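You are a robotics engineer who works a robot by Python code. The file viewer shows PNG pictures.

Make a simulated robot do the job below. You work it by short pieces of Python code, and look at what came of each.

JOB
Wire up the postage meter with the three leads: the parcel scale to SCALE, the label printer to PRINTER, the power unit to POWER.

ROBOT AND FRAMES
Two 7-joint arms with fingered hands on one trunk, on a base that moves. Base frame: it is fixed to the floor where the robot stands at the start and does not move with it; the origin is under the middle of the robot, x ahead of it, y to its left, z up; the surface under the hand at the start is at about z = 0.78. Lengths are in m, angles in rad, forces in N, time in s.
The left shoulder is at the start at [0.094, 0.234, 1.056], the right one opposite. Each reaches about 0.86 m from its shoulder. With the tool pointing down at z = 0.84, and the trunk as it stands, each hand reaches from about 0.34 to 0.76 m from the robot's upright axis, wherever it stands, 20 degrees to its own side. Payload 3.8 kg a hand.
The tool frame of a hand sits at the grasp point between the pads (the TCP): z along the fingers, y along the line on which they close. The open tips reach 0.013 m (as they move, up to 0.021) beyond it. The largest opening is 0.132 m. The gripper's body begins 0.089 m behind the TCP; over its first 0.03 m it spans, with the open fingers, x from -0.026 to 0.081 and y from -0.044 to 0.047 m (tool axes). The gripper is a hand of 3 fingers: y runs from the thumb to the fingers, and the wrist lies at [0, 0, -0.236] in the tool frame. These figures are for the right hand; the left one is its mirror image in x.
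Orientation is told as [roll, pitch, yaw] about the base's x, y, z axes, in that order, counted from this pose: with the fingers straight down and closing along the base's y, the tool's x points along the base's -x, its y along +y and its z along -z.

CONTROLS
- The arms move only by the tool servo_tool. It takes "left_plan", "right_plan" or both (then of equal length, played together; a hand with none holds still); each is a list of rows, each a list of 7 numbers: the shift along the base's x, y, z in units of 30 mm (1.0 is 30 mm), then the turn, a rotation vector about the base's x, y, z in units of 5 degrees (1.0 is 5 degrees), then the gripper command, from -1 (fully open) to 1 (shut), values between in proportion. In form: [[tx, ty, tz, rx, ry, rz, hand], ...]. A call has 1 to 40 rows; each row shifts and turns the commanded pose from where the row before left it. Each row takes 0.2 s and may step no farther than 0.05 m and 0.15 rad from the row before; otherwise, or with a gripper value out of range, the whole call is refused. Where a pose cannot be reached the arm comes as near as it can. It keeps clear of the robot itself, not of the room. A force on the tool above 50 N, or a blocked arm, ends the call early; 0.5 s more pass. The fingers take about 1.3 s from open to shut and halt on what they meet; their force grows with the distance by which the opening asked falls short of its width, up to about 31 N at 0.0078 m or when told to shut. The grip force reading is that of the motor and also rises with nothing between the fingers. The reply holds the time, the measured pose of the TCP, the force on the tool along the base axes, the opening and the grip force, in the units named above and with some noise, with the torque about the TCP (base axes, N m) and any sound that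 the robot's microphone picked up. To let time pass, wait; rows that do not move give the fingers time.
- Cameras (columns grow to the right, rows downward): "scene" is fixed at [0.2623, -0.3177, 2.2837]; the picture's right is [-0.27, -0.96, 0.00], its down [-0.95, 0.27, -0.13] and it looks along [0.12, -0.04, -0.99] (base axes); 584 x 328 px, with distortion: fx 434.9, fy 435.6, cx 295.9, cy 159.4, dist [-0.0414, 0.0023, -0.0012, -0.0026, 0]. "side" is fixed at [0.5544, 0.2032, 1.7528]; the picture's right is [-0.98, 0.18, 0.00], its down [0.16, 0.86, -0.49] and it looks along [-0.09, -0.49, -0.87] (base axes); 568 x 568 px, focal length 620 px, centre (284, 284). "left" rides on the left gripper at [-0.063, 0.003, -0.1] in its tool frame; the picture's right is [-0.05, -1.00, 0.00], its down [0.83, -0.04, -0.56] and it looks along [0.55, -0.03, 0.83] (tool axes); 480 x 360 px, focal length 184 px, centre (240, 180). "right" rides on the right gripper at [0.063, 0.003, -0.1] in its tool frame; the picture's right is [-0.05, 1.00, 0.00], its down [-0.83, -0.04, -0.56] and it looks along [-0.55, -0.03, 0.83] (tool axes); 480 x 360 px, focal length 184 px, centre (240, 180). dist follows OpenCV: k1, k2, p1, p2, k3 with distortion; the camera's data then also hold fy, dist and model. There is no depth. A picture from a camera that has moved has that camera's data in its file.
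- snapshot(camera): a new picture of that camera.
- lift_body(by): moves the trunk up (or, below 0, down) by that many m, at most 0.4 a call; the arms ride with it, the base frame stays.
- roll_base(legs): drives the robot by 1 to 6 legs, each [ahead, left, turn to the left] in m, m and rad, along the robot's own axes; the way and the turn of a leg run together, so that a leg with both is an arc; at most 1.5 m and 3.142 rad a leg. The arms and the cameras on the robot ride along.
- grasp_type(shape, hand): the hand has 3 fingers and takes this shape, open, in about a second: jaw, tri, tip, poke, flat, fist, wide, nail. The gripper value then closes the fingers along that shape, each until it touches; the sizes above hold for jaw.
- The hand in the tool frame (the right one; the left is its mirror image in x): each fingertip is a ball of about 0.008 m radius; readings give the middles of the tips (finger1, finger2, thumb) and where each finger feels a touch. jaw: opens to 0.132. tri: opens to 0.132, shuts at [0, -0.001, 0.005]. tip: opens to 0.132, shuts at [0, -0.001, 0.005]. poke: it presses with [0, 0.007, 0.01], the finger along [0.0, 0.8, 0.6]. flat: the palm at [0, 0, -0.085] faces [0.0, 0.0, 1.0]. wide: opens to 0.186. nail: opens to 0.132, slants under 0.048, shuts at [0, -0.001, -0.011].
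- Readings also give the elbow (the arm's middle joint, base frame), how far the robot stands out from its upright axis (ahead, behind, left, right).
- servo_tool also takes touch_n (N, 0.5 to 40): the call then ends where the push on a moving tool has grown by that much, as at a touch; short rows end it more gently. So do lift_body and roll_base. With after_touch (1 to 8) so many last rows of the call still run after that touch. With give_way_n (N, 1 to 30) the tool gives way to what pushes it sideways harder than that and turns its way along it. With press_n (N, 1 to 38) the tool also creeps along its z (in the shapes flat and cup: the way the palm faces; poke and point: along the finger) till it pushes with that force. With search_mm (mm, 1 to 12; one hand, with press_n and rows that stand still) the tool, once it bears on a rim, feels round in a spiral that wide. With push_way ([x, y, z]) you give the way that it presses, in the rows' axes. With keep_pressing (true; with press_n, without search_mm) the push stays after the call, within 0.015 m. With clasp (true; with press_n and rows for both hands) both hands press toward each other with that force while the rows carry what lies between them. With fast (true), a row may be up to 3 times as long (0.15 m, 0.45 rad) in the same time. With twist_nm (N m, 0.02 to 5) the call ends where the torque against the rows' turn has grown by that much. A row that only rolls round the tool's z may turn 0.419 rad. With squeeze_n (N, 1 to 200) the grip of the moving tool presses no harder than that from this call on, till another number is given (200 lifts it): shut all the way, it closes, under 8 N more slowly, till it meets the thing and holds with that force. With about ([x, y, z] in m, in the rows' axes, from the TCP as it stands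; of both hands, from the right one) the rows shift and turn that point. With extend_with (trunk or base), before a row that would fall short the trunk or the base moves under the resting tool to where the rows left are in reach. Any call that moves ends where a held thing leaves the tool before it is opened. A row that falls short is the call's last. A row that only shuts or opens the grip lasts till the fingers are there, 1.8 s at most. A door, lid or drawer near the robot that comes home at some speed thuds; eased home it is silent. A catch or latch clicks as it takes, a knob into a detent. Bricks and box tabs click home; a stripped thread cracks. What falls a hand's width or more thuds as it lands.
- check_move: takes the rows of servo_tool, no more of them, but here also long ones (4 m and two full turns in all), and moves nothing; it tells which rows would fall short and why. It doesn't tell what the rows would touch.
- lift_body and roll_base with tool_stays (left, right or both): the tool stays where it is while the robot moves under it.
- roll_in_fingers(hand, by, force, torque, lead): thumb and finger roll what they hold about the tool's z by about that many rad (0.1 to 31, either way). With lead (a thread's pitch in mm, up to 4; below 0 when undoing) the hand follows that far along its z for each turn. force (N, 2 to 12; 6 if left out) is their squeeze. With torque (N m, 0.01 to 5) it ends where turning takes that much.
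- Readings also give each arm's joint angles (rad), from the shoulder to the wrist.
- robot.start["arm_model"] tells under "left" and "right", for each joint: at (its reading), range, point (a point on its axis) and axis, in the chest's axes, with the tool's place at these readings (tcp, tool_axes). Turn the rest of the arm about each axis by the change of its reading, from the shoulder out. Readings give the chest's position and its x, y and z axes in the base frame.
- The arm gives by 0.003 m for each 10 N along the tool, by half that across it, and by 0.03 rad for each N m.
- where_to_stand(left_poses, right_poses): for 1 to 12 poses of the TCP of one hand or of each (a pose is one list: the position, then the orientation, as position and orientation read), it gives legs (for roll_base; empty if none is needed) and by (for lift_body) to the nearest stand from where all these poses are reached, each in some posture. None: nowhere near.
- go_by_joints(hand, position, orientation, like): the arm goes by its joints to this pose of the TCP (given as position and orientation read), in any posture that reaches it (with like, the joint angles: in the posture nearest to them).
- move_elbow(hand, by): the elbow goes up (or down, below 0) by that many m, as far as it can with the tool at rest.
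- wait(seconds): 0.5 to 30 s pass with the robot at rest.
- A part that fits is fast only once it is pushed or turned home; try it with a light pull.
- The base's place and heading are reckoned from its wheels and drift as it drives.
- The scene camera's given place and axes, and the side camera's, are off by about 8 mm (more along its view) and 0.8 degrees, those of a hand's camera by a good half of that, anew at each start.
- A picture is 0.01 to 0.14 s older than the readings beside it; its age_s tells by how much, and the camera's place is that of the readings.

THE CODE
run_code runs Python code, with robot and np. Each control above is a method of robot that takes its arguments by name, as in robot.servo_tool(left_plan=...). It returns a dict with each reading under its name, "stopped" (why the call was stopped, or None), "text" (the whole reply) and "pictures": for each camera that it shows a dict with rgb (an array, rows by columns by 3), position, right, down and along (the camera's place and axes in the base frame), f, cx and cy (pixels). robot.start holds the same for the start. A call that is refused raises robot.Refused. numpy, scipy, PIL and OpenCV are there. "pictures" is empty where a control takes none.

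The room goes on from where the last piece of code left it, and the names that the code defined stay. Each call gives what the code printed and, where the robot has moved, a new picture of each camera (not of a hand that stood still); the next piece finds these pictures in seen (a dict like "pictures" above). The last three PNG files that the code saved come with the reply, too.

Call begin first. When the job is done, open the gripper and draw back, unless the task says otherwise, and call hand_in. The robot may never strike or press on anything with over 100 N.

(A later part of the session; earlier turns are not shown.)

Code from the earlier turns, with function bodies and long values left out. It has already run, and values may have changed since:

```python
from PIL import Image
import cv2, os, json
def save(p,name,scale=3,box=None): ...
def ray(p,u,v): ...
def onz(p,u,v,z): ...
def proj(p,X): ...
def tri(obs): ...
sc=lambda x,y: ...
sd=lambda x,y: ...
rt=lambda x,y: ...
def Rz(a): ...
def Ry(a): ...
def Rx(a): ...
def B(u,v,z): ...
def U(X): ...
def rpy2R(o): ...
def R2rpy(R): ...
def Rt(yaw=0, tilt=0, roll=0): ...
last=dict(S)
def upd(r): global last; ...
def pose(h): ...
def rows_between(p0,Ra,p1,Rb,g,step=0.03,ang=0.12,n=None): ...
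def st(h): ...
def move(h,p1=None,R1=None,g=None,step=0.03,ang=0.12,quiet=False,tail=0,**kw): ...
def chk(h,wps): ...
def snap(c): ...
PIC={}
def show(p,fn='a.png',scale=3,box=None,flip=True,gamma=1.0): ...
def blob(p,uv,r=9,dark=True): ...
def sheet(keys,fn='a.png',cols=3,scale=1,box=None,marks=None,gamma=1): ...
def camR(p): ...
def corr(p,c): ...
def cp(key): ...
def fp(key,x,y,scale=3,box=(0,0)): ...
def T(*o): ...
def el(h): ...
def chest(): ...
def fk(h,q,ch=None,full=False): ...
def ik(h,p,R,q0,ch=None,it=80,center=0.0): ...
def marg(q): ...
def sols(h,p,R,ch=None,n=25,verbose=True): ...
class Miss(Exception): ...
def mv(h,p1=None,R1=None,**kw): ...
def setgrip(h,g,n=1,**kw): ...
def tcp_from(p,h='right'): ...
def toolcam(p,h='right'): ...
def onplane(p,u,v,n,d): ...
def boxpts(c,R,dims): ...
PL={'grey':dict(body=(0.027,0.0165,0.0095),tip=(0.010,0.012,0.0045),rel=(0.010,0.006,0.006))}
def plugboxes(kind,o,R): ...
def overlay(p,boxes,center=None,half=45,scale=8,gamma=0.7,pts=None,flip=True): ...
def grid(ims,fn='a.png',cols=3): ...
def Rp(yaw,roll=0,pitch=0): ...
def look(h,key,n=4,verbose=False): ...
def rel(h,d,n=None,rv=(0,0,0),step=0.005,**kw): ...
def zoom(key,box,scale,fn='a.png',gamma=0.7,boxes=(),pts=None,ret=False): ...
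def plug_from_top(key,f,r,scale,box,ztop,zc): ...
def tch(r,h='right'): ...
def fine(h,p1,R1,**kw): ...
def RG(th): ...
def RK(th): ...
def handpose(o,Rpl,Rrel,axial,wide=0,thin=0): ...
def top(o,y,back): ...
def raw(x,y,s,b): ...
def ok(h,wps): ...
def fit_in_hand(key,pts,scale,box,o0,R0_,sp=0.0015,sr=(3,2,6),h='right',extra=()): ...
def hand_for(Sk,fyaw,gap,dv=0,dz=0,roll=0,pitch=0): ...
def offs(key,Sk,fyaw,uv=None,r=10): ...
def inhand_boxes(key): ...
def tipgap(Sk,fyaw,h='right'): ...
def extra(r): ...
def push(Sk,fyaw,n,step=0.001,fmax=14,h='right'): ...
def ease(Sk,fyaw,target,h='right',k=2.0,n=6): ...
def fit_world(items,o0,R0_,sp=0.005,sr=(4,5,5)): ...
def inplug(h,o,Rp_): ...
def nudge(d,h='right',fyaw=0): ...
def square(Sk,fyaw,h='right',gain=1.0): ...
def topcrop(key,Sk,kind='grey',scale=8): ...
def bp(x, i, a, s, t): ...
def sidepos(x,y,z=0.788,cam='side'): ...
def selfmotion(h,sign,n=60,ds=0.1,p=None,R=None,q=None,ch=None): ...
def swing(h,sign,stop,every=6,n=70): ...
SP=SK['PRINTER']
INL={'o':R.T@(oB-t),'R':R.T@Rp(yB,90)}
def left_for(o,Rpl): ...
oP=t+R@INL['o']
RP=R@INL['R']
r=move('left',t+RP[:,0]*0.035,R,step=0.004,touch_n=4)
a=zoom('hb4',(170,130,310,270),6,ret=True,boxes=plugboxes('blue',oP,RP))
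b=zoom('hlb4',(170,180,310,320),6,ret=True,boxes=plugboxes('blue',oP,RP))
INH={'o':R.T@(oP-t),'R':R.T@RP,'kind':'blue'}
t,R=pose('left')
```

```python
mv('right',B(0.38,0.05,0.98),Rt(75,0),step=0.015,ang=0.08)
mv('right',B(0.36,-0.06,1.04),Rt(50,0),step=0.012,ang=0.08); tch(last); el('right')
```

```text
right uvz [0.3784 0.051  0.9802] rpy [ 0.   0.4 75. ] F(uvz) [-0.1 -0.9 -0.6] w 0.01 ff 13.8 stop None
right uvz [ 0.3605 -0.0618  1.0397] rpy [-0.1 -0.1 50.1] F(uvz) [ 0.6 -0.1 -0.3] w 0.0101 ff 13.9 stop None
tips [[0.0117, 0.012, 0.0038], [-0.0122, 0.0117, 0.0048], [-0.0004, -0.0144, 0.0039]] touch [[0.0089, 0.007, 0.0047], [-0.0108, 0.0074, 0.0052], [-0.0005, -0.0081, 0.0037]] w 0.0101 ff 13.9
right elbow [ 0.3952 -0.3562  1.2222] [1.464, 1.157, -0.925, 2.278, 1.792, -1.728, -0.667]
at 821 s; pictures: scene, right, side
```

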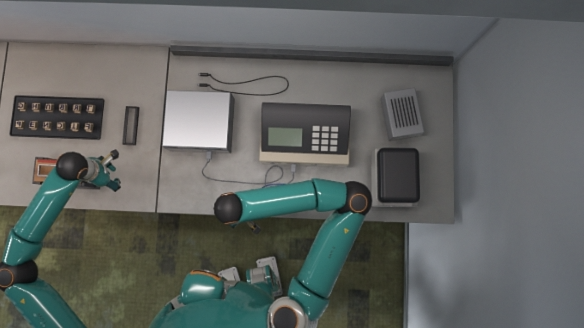

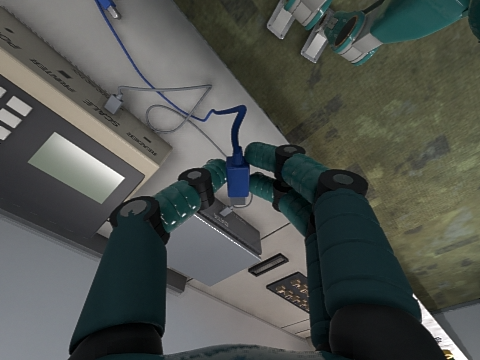

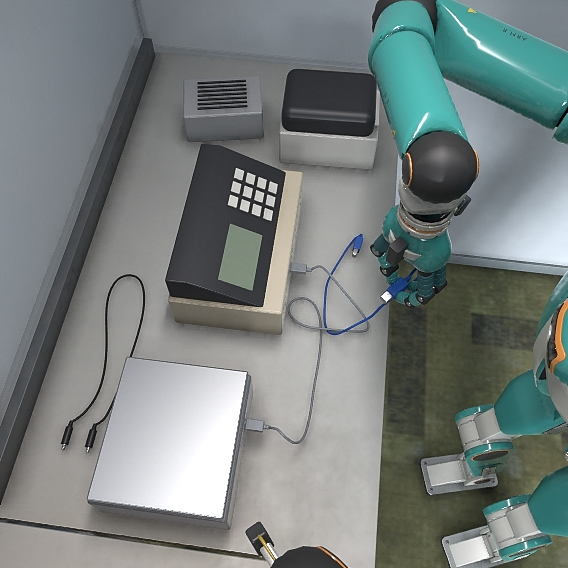

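```python
for uu,zz in ((0.28,1.10),(0.30,1.10),(0.30,1.05)):
    print(uu,zz,ok('right',[(B(uu,-0.08,zz),Rt(40,0)),(B(uu,-0.2,zz),Rt(20,0))]))
print(last['stands out'])
```

```text
0.28 1.1 right hand would fall short: row 5, 6 (row 5: joint 4, 6 at its end (1 is at the shoulder); short by 0.033 m and 0.087 rad; another posture of the arm reaches the last pose; with extend_with the robot looks for a place from which the rows are in reach)
0.3 1.1 every row is in reach
0.3 1.05 right hand would fall short: row 3, 4, 5 (row 3: joint 4, 6 at its end (1 is at the shoulder); short by 0.006 m and 0.017 rad; another posture of the arm reaches the last pose; with extend_with the robot looks for a place from which the rows are in reach)
[0.592, 0.28, 0.456, 0.525]
at 821 s; pictures: scene, side
```

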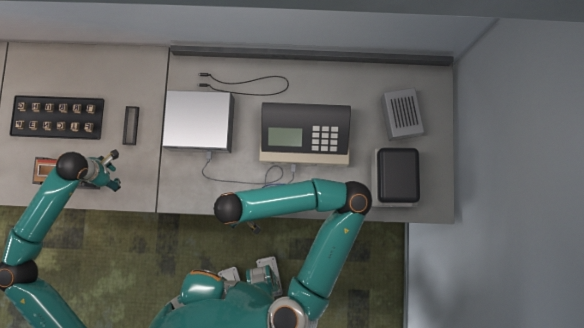

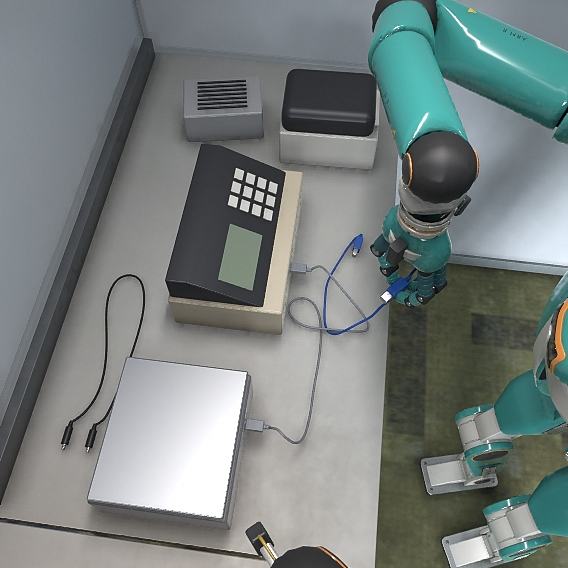

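```python
mv('right',B(0.30,-0.08,1.11),Rt(40,0),step=0.008,ang=0.05); tch(last); el('right')
s=snap('side')['rgb']
Image.fromarray(cv2.resize(s[200:385,270:450],None,fx=5,fy=5,interpolation=cv2.INTER_CUBIC)).save('b.png')
look('right','hb5',2); zoom('hb5',(200,160,400,360),5,'a.png')
```

```text
right uvz [ 0.2997 -0.0796  1.1094] rpy [ 0.1 -0.2 39.8] F(uvz) [-0.4  0.9 -1. ] w 0.0095 ff 9.9 stop None
tips [[0.012, 0.0125, 0.0052], [-0.0122, 0.0117, 0.0048], [-0.0004, -0.0144, 0.0039]] touch [[0.0082, 0.0076, 0.0044], [-0.0113, 0.0055, 0.0043], [-0.0001, -0.0082, 0.0047]] w 0.0095 ff 9.9
right elbow [ 0.3805 -0.3607  1.273 ] [1.642, 1.222, -0.806, 2.388, 2.093, -1.768, -0.326]
at 825 s; pictures: scene, right, side, b.png, a.png
```

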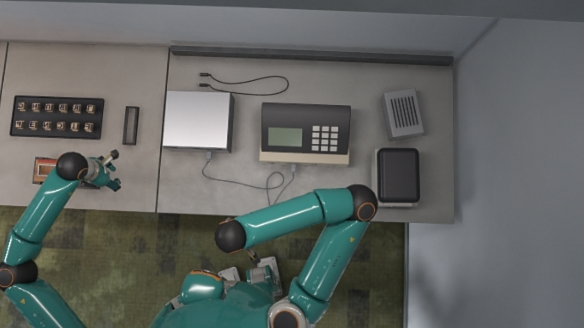

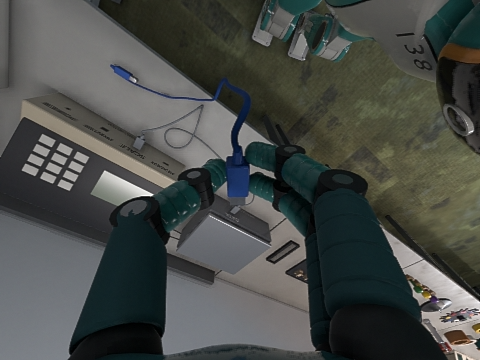

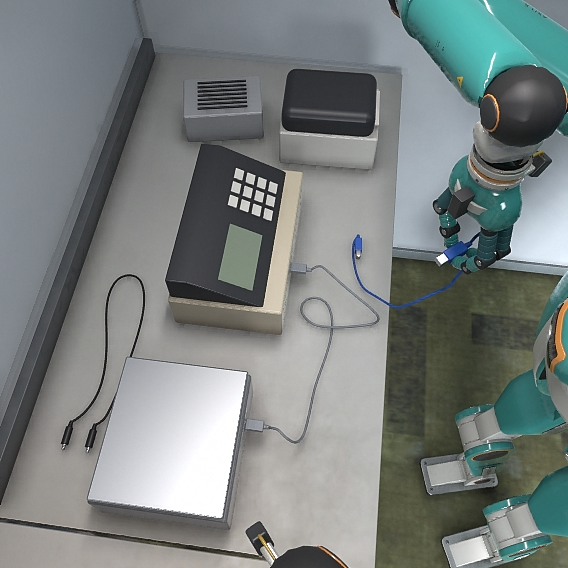

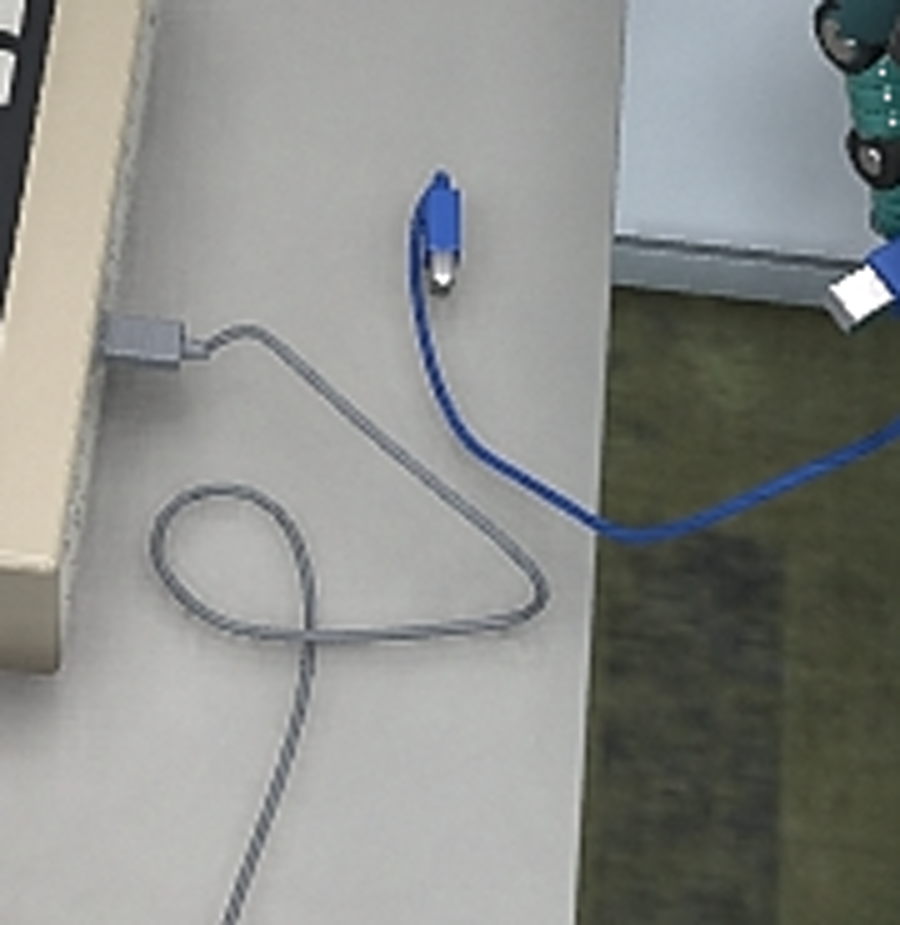

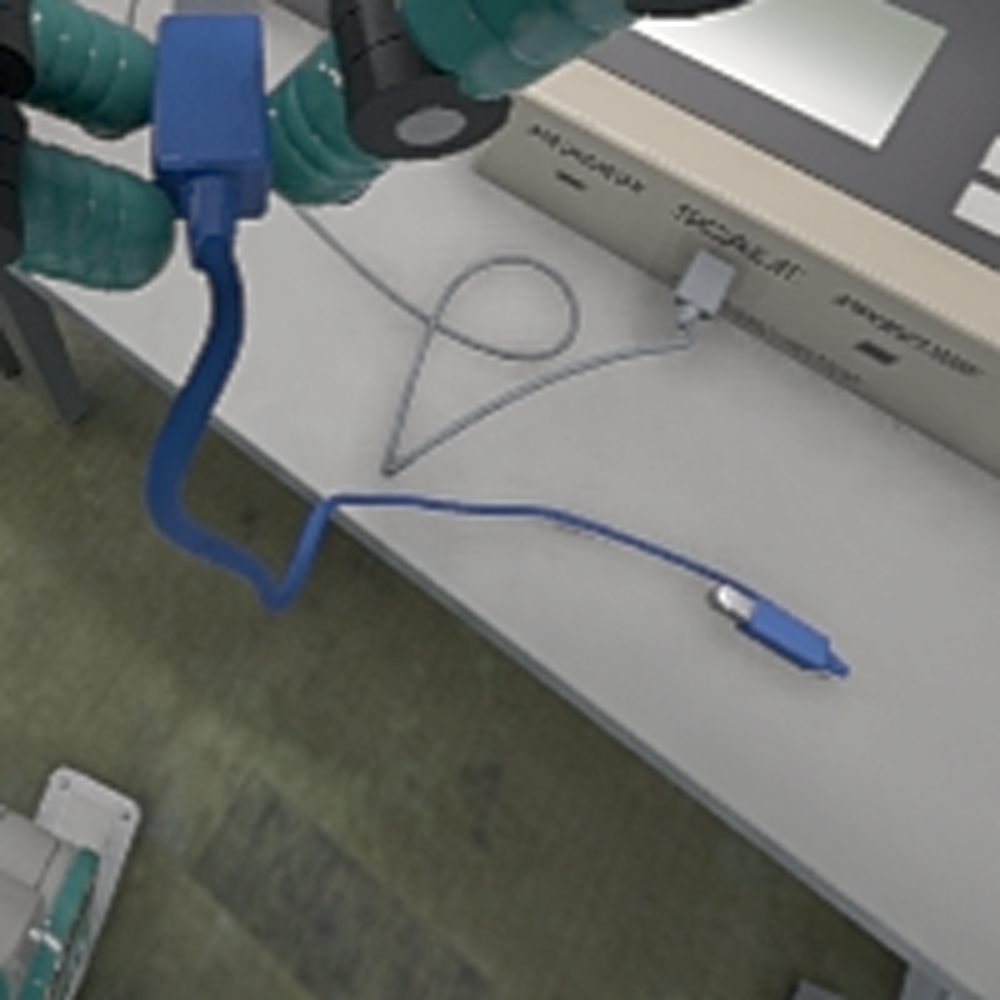

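```python
r=setgrip('right',1.0,3,squeeze_n=15); tch(r)
wps=[(B(0.36,-0.17,1.11),Rt(25,0)),(B(0.46,-0.33,1.05),Rt(5,8)),(B(0.47,-0.36,0.93),Rt(0,10)),(B(0.46,-0.28,0.87),Rt(0,12))]
print(ok('right',wps))
for p_,R_ in wps[:3]: mv('right',p_,R_,step=0.012,ang=0.06)
tch(last); el('right')
```

```text
tips [[0.012, 0.0125, 0.0052], [-0.0122, 0.0117, 0.0048], [-0.0004, -0.0144, 0.0039]] touch [[0.0079, 0.0069, 0.0062], [-0.0108, 0.0067, 0.0043], [0.0001, -0.0083, 0.0054]] w 0.0095 ff 10.5
every row is in reach
right uvz [ 0.361  -0.17    1.1108] rpy [-0.2  0.2 25. ] F(uvz) [ 0.  -0.4 -0.5] w 0.0095 ff 10.0 stop None
right uvz [ 0.4589 -0.3316  1.0486] rpy [ 0.3 -8.   4.8] F(uvz) [-0.2 -0.6  0.1] w 0.0096 ff 10.5 stop None
right uvz [ 0.4697 -0.359   0.9309] rpy [ -0.  -10.    0.1] F(uvz) [-0.2  0.2 -0.7] w 0.0096 ff 10.5 stop None
tips [[0.012, 0.0125, 0.0052], [-0.0121, 0.0136, 0.0049], [-0.0004, -0.0144, 0.0039]] touch [[0.0084, 0.0078, 0.0056], [-0.0111, 0.007, 0.0056], [-0.0002, -0.0069, 0.0049]] w 0.0096 ff 10.5
right elbow [ 0.2041 -0.5074  1.2957] [0.873, 1.983, -1.1, 2.091, 1.627, -0.967, -0.822]
at 835 s; pictures: scene, right, side
```

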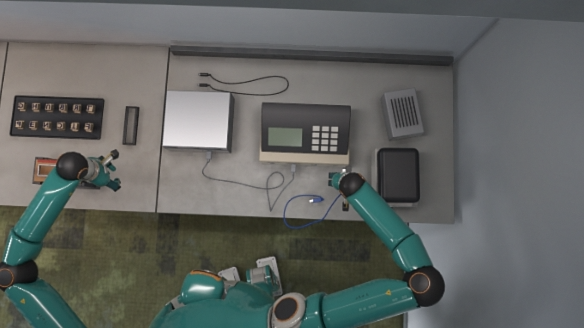

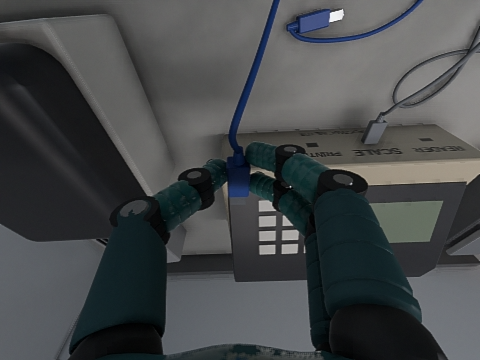

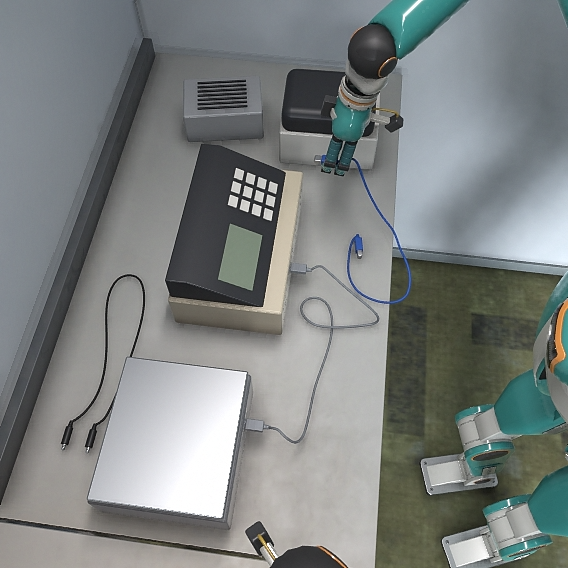

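```python
mv('right',B(0.475,-0.34,0.87),Rt(0,10),step=0.012)
p_,R_=hand_for(SP,0,0.022); print(U(p_))
mv('right',p_+[0,0,0.025],R_,step=0.01)
mv('right',p_,R_,step=0.006); tch(last); el('right')
look('right','c0',4)
zoom('c0',(200,135,280,225),11,'a.png',boxes=inhand_boxes('c0'),pts=[SP])
zoom('c0',(200,135,280,225),11,'b.png')
```

```text
right uvz [ 0.4754 -0.3417  0.8693] rpy [ -0.1 -10.    0.1] F(uvz) [0.2 0.6 0.8] w 0.0096 ff 10.1 stop None
[ 0.4668 -0.2672  0.8275]
right uvz [ 0.4671 -0.2664  0.8517] rpy [  0.6 -10.    0.1] F(uvz) [0.3 0.4 0.3] w 0.0096 ff 10.4 stop None
right uvz [ 0.4665 -0.2676  0.8269] rpy [ -0.  -10.1   0.1] F(uvz) [-0.6  0.1  1. ] w 0.0096 ff 10.0 stop None
tips [[0.0117, 0.0119, 0.0045], [-0.0115, 0.0112, 0.0053], [0.0006, -0.0139, 0.005]] touch [[0.0083, 0.0084, 0.0052], [-0.0109, 0.0068, 0.0057], [-0.0008, -0.0083, 0.005]] w 0.0096 ff 10.0
right elbow [ 0.2848 -0.4878  1.1982] [0.892, 1.621, -1.206, 2.128, 1.204, -1.018, -0.379]
at 842 s; pictures: scene, right, side, a.png, b.png
```

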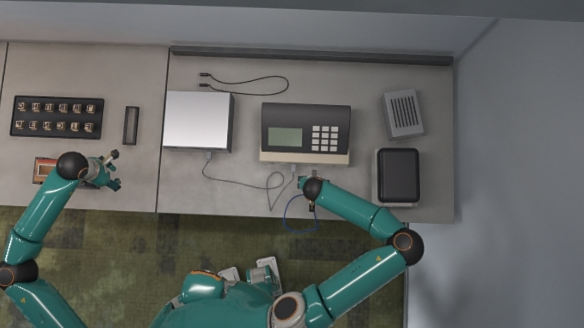

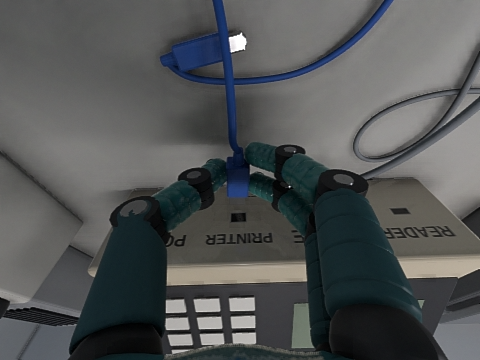

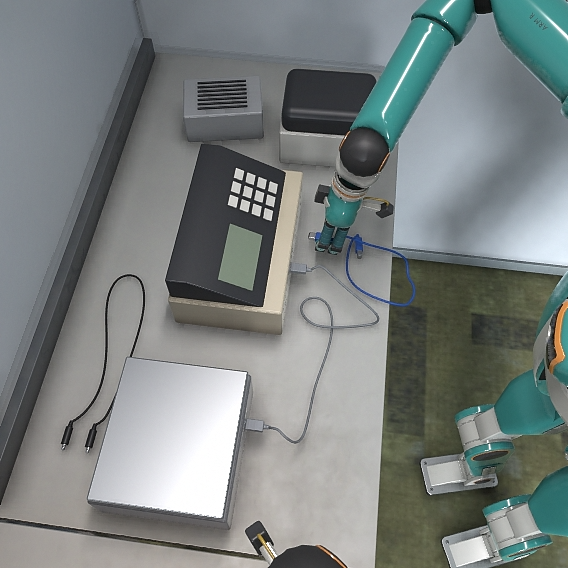

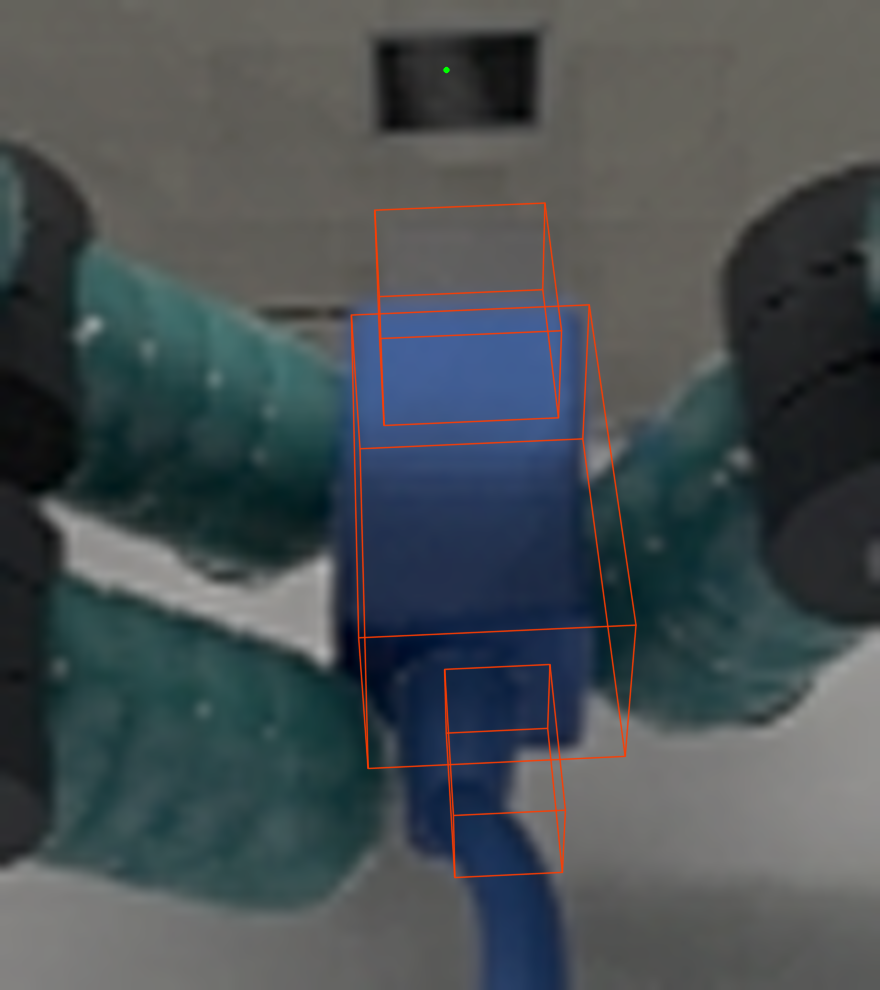

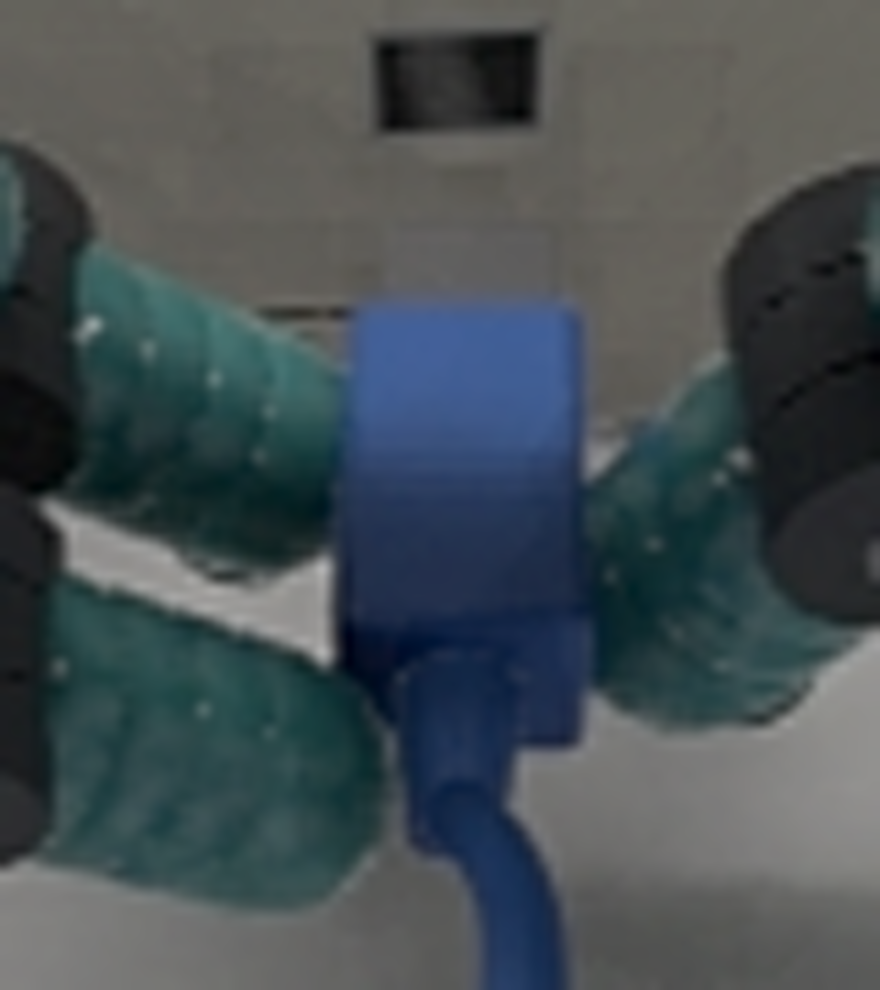

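```python
Wb,Tb,Lb=0.0075,0.006,0.0270
pts=[((0,-Wb,-Tb),(352,301)),((0,Wb,-Tb),(582,303)),((-Lb,-Wb,-Tb),(335,622)),((-Lb,Wb,-Tb),(596,612)),((-Lb,Wb,Tb),(582,746)),((-Lb-0.010,0,0),(457,818))]
o,R=fit_in_hand('c0',pts,11,(200,135),INH['o'],INH['R']); INH.update(o=o,R=R); print(INH)
d=offs('c0',SP,0,uv=raw(458,82,11,(200,135)))
zoom('c0',(200,135,280,225),11,'a.png',boxes=inhand_boxes('c0'))
```

```text
do [-0.0014  0.0002  0.0008] dr [ 0.7 -0.2  3.6] res [-0.1 -0.   0.1 -0.   0.4  0.7  0.1 -0.4 -0.3  0.2 -0.3 -0.5]
{'o': array([-0.0198, -0.0011,  0.0091]), 'R': array([[-0.9819,  0.0646,  0.1778],
       [-0.0645, -0.9979,  0.0068],
       [ 0.1778, -0.0047,  0.9841]]), 'kind': 'blue'}
socket seen [ 0.5219 -0.2694  0.8214] socket-tip (gap,left,up) mm [21.4 -0.4 -0.9] plug rpy [ 0.4  0.1 -3.7]
at 842 s; pictures: a.png
```

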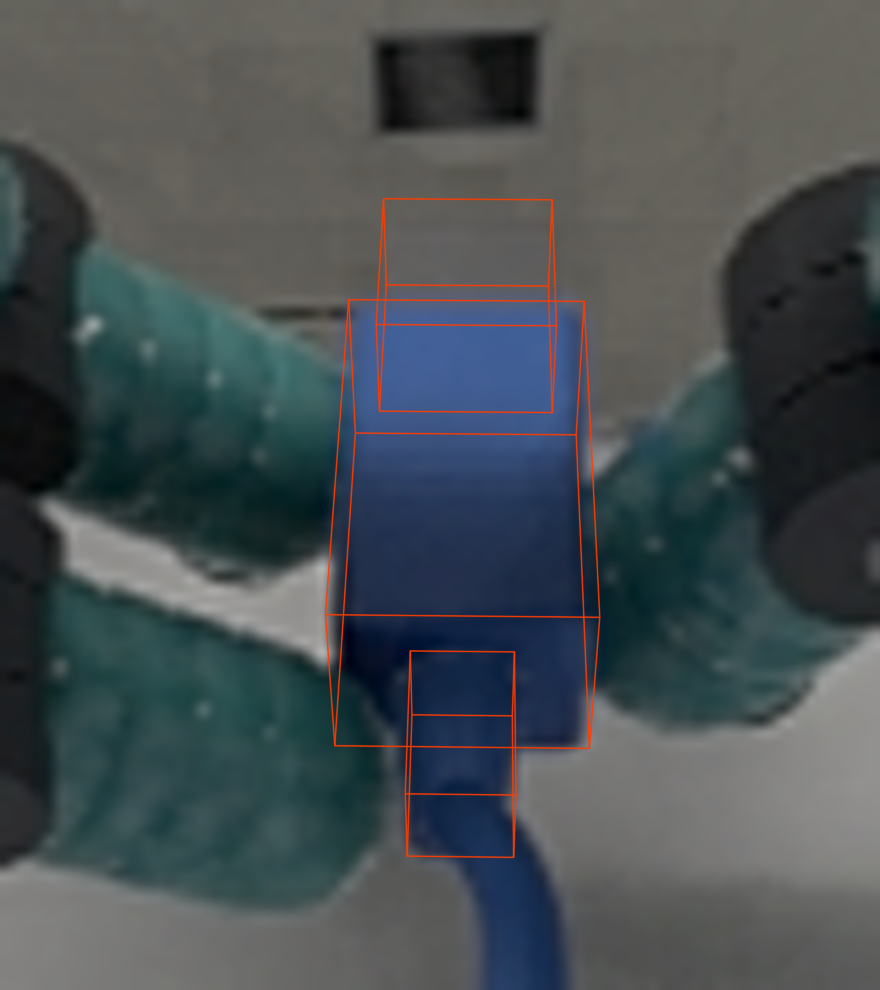

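```python
Sp=B(0.5219,-0.2692,0.8217)
p_,R_=hand_for(Sp,0,0.005)
mv('right',p_,R_,step=0.004,ang=0.03); tch(last)
look('right','c1',4)
d=offs('c1',Sp,0)
zoom('c1',(200,135,280,225),11,'a.png',boxes=inhand_boxes('c1'),pts=[Sp])
```

```text
right uvz [ 0.4834 -0.268   0.8283] rpy [ -0.6 -10.1   3.7] F(uvz) [ 1.   0.3 -0.9] w 0.0097 ff 10.8 stop None
tips [[0.0116, 0.0115, 0.0055], [-0.0115, 0.0112, 0.0053], [0.0001, -0.0135, 0.0044]] touch [[0.008, 0.0082, 0.0038], [-0.0107, 0.0063, 0.0043], [-0.0012, -0.0076, 0.0053]] w 0.0097 ff 10.8
socket seen [ 0.5219 -0.2686  0.8246] socket-tip (gap,left,up) mm [4.2 0.  1.9] plug rpy [-0.2  0.1 -0.2]
at 846 s; pictures: scene, right, side, a.png
```

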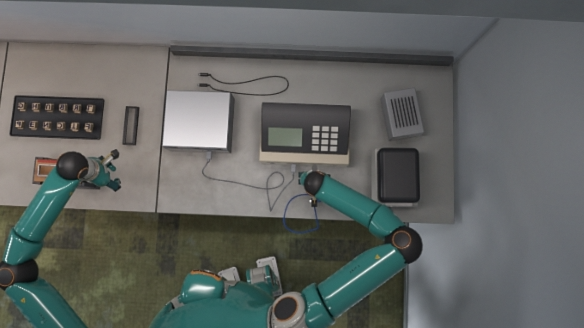

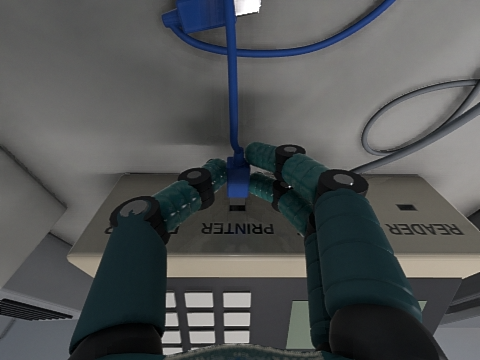

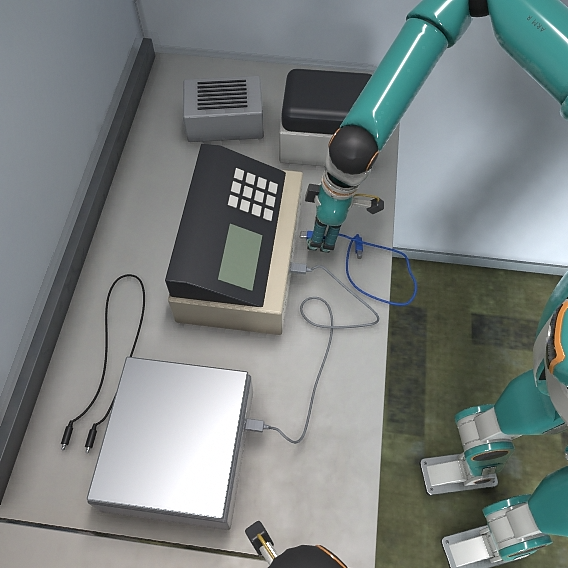

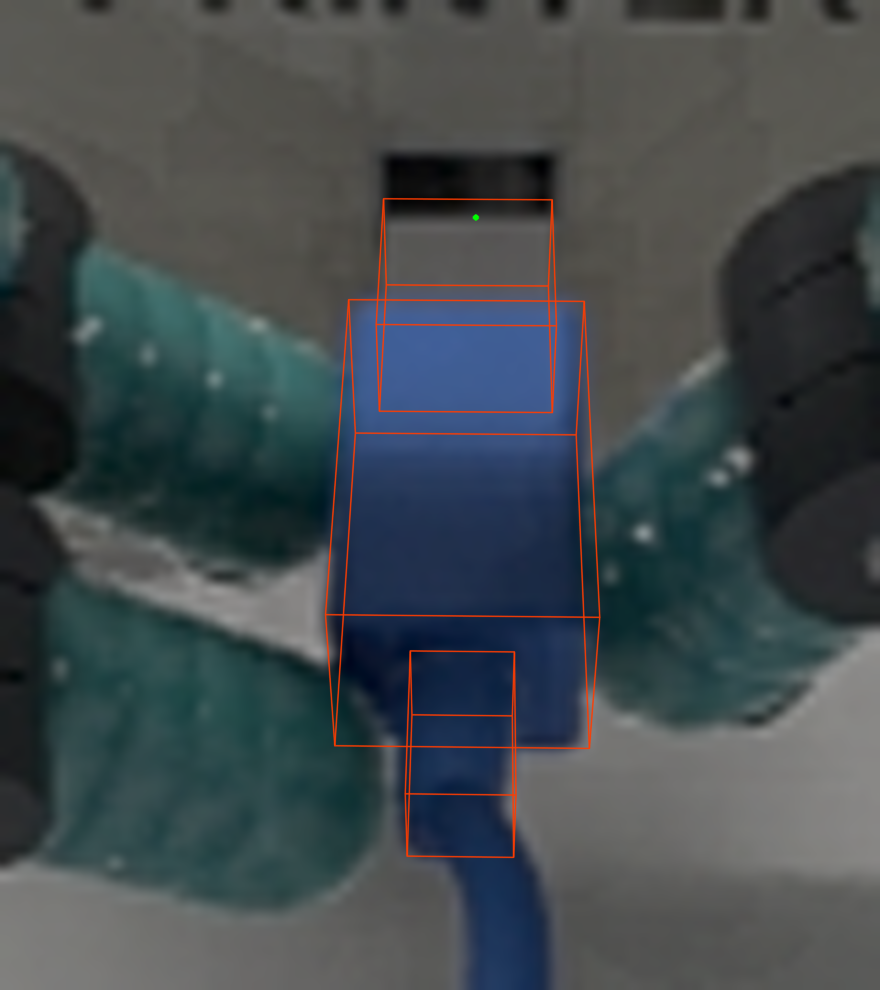

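```python
def offs_top(key,Sk,fyaw,xy,scale,box,half):
    p=cp(key); t,R=PIC[key]['tcp']; Rf=Rp(fyaw); n=Rf[:,0]
    X=onplane(p,*raw(*xy,scale,box),n,Sk@n); X[2]-=half
    Rpl=R@INH['R']; tip=t+R@INH['o']+Rpl[:,0]*PL[INH['kind']]['tip'][0]
    d=Rf.T@(X-tip); print('socket',U(X),'socket-tip (gap,left,up) mm',(d*1000).round(1)); return d,X
p0=cp('c0'); n=Rp(0)[:,0]
print(U(onplane(p0,*raw(458,34,11,(200,135)),n,Sp@n)),U(onplane(p0,*raw(458,131,11,(200,135)),n,Sp@n)))
d,X=offs_top('c1',Sp,0,(470,152),11,(200,135),0.0045)
```

```text
[ 0.5219 -0.2694  0.8259] [ 0.5219 -0.2693  0.8166]
socket [ 0.5219 -0.2687  0.8232] socket-tip (gap,left,up) mm [ 4.2 -0.1  0.5]
at 846 s; pictures: none, as the robot has not moved
```

```python
r=push(Sp,0,4,step=0.002,fmax=5)
r=push(Sp,0,6,step=0.001,fmax=7)
tch(r)
look('right','c2',2)
zoom('c2',(200,135,280,225),11,'a.png',boxes=inhand_boxes('c2'),pts=[Sp])
```

```text
tip in socket frame mm (depth,left,up) [-1.6  0.8  1.1] F [-0.3  0.   0. ] T [ 0.    0.   -0.01]
  tip in socket frame mm (depth,left,up) [ 1.8  0.5 -0.6] F [ 0.3  0.1 -0.3] T [-0.01  0.02 -0.01]
  tip in socket frame mm (depth,left,up) [ 2.5 -0.7  0.2] F [ 0.   0.2 -0.4] T [ 0.    0.   -0.02]
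  tip in socket frame mm (depth,left,up) [ 2.4 -2.1  1.9] F [ 0.3 -0.  -0.3] T [0.02 0.02 0.02]
  tip in socket frame mm (depth,left,up) [ 4.4 -0.6  0.2] F [-0.4  0.1 -0.3] T [0.02 0.01 0.04]
  tip in socket frame mm (depth,left,up) [ 6.4 -0.3  1. ] F [-2.4  0.6 -1.6] T [0.03 0.05 0.03]
  tip in socket frame mm (depth,left,up) [ 6.8 -0.4  0.7] F [-3.2  0.9 -1.8] T [0.01 0.09 0.02]
  tip in socket frame mm (depth,left,up) [5.7 0.8 0.6] F [-4.4  0.9 -2.2] T [0.11 0.1  0.  ]
  tip in socket frame mm (depth,left,up) [6.  0.5 0.5] F [-6.3  1.4 -1.8] T [0.01 0.11 0.05]
  tip in socket frame mm (depth,left,up) [ 6.7  0.5 -0.3] F [-5.7  1.2 -1.5] T [0.05 0.12 0.02]
tips [[0.0118, 0.0128, 0.0048], [-0.0115, 0.0112, 0.0053], [0.0006, -0.013, 0.0041]] touch [[0.0082, 0.0077, 0.0059], [-0.0116, 0.0067, 0.005], [-0.0022, -0.0075, 0.0034]] w 0.0091 ff 15.0
at 856 s; pictures: scene, right, side, a.png
```

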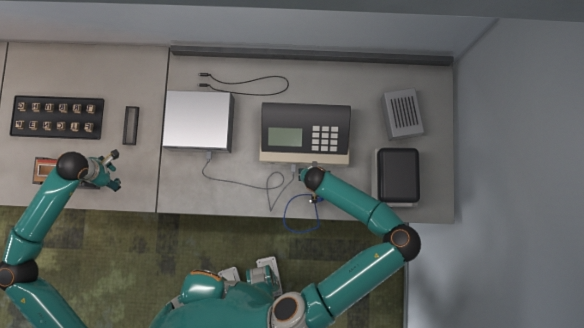

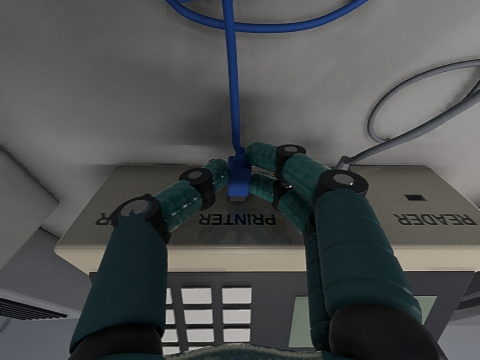

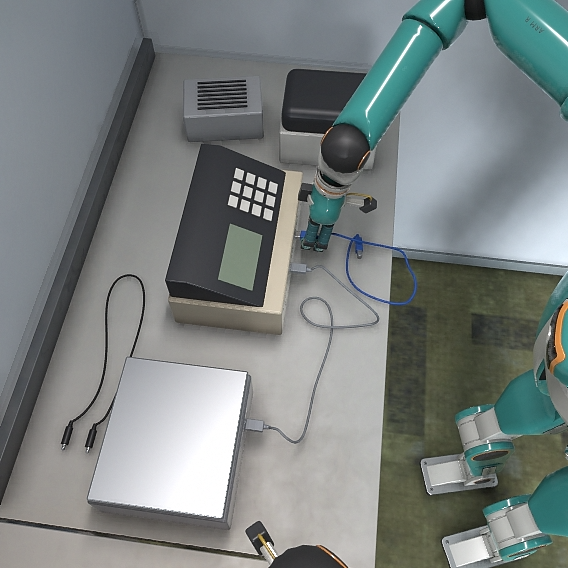

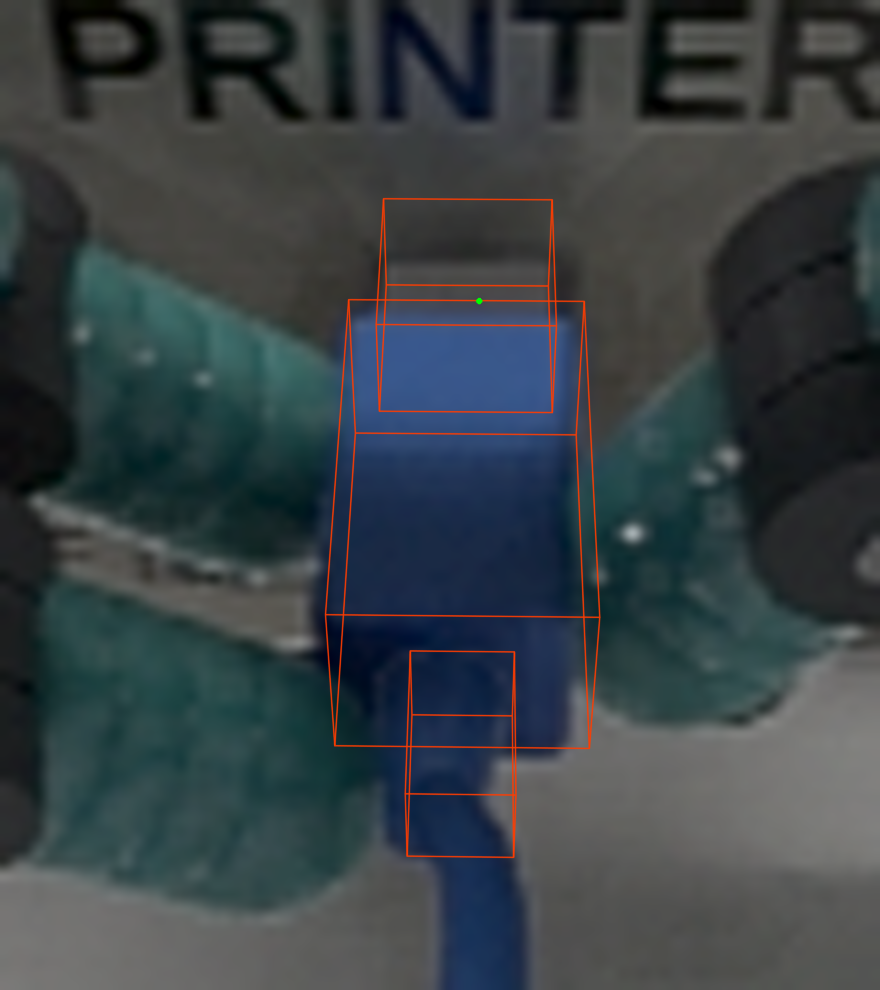

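```python
nudge([0,0.3,-0.6]); tipgap(Sp,0)
r=push(Sp,0,6,step=0.001,fmax=12)
tch(r)
look('right','c3',2)
zoom('c3',(200,135,280,225),11,'a.png',boxes=inhand_boxes('c3'),pts=[Sp])
```

```text
tip in socket frame mm (depth,left,up) [ 9.5 -0.5 -0.4] F [-4.8  0.9 -1.7] T [ 0.03  0.08 -0.03]
  tip in socket frame mm (depth,left,up) [ 9.5 -0.5 -0.4] F [-4.9  0.5 -1.5] T [0.02 0.07 0.01]
  tip in socket frame mm (depth,left,up) [ 9.8 -0.4 -0.5] F [-6.4  0.8 -1.7] T [0.01 0.04 0.  ]
  tip in socket frame mm (depth,left,up) [10.4  0.7  0.2] F [-7.5  1.  -1.8] T [0.02 0.07 0.02]
  tip in socket frame mm (depth,left,up) [10.7  0.8  0. ] F [-8.1  0.1 -1.5] T [0.04 0.04 0.  ]
  tip in socket frame mm (depth,left,up) [11.5  0.5 -0.5] F [-9.2  1.3 -1.6] T [0.   0.05 0.01]
  tip in socket frame mm (depth,left,up) [11.7  0.6 -0.6] F [-10.1   0.7  -1.4] T [0.03 0.02 0.02]
tips [[0.0118, 0.0128, 0.0048], [-0.0115, 0.0112, 0.0053], [0.0006, -0.013, 0.0041]] touch [[0.0072, 0.0087, 0.0047], [-0.0113, 0.0068, 0.0048], [-0.0011, -0.007, 0.0035]] w 0.0095 ff 14.7
at 863 s; pictures: scene, right, side, a.png
```

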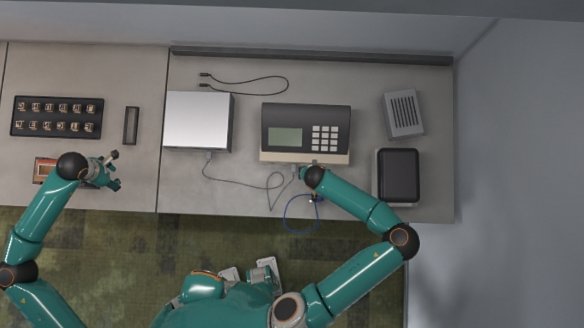

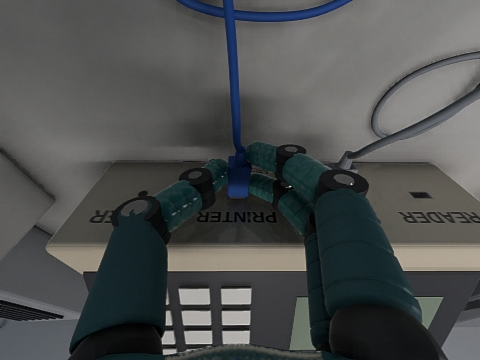

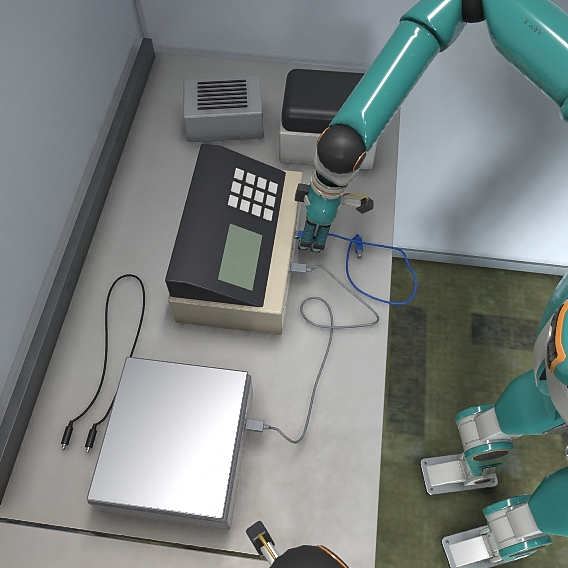

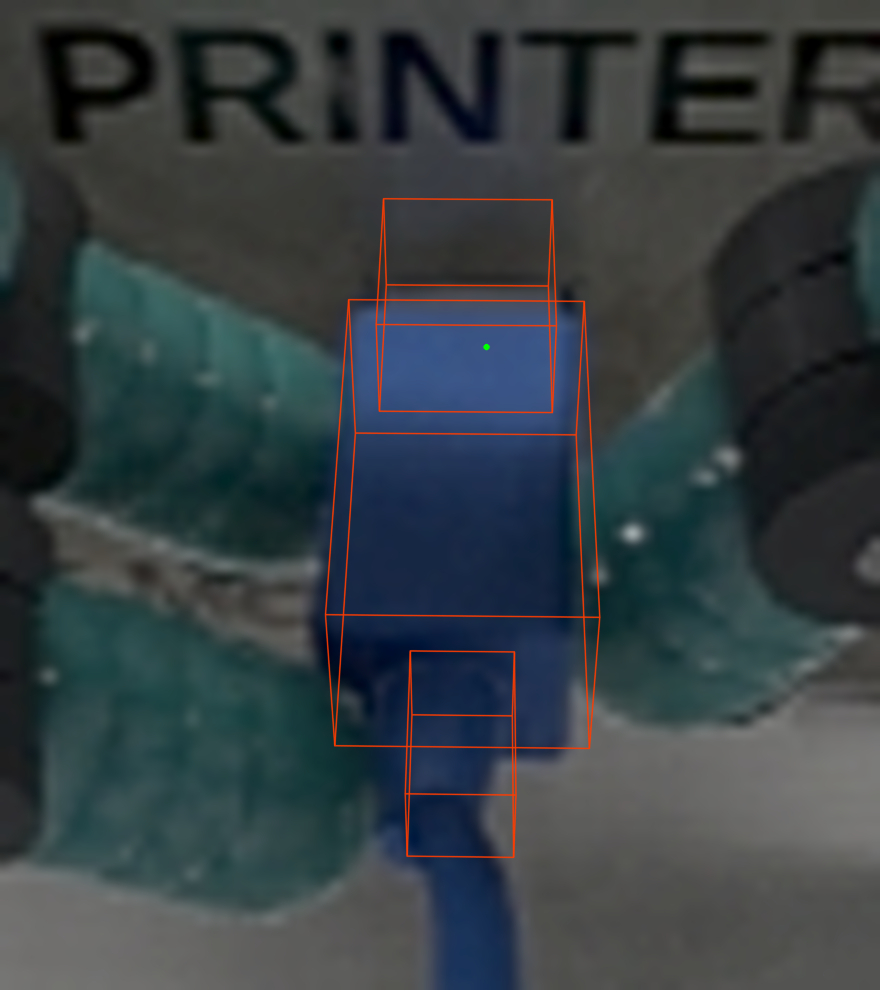

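```python
pts=[((0,-Wb,-Tb),(350,310)),((0,Wb,-Tb),(578,314)),((-Lb,Wb,Tb),(566,757)),((-Lb,-Wb,-Tb),(316,625)),((-Lb-0.010,0,0),(432,835))]
o,R=fit_in_hand('c3',pts,11,(200,135),INH['o'],INH['R']); INH.update(o=o,R=R)
square(Sp,0,gain=0.8); tipgap(Sp,0)
r=push(Sp,0,6,step=0.001,fmax=15)
tch(r)
look('right','c4',2)
zoom('c4',(200,135,280,225),11,'a.png',boxes=inhand_boxes('c4'),pts=[Sp])
```

```text
do [0.0001 0.0002 0.0008] dr [0.  0.8 2. ] res [-0.1  0.1  0.  -0.1 -0.  -0.   0.3  0.1 -0.3 -0.1]
turn [0.  0.3 1.8]
  tip in socket frame mm (depth,left,up) [11.8  0.3 -1.8] F [-11.4   0.9  -1.4] T [ 0.    0.03 -0.01]
  tip in socket frame mm (depth,left,up) [11.9  0.2 -1.8] F [-10.5   1.7  -0.9] T [0.05 0.04 0.07]
  tip in socket frame mm (depth,left,up) [12.9 -0.9 -2.1] F [-12.4   1.9  -1.8] T [0.04 0.09 0.04]
  tip in socket frame mm (depth,left,up) [17.3  0.5 -2. ] F [-9.1  0.6 -1.3] T [-0.01  0.06  0.01]
  >> ['heard: snap']
  tip in socket frame mm (depth,left,up) [15.9  0.8 -1.7] F [-9.5  0.5 -1.5] T [-0.    0.04  0.  ]
  tip in socket frame mm (depth,left,up) [16.1  0.8 -1.8] F [-11.   -0.1  -1.9] T [-0.02  0.06  0.  ]
  tip in socket frame mm (depth,left,up) [16.3  0.6 -2. ] F [-12.9   0.1  -1.8] T [0.   0.05 0.01]
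tips [[0.0118, 0.0128, 0.0048], [-0.0115, 0.0112, 0.0053], [0.0006, -0.013, 0.0041]] touch [[0.0083, 0.0087, 0.0047], [-0.0113, 0.0072, 0.0048], [-0.0008, -0.006, 0.0043]] w 0.0094 ff 14.7
at 870 s; pictures: scene, right, side, a.png
```

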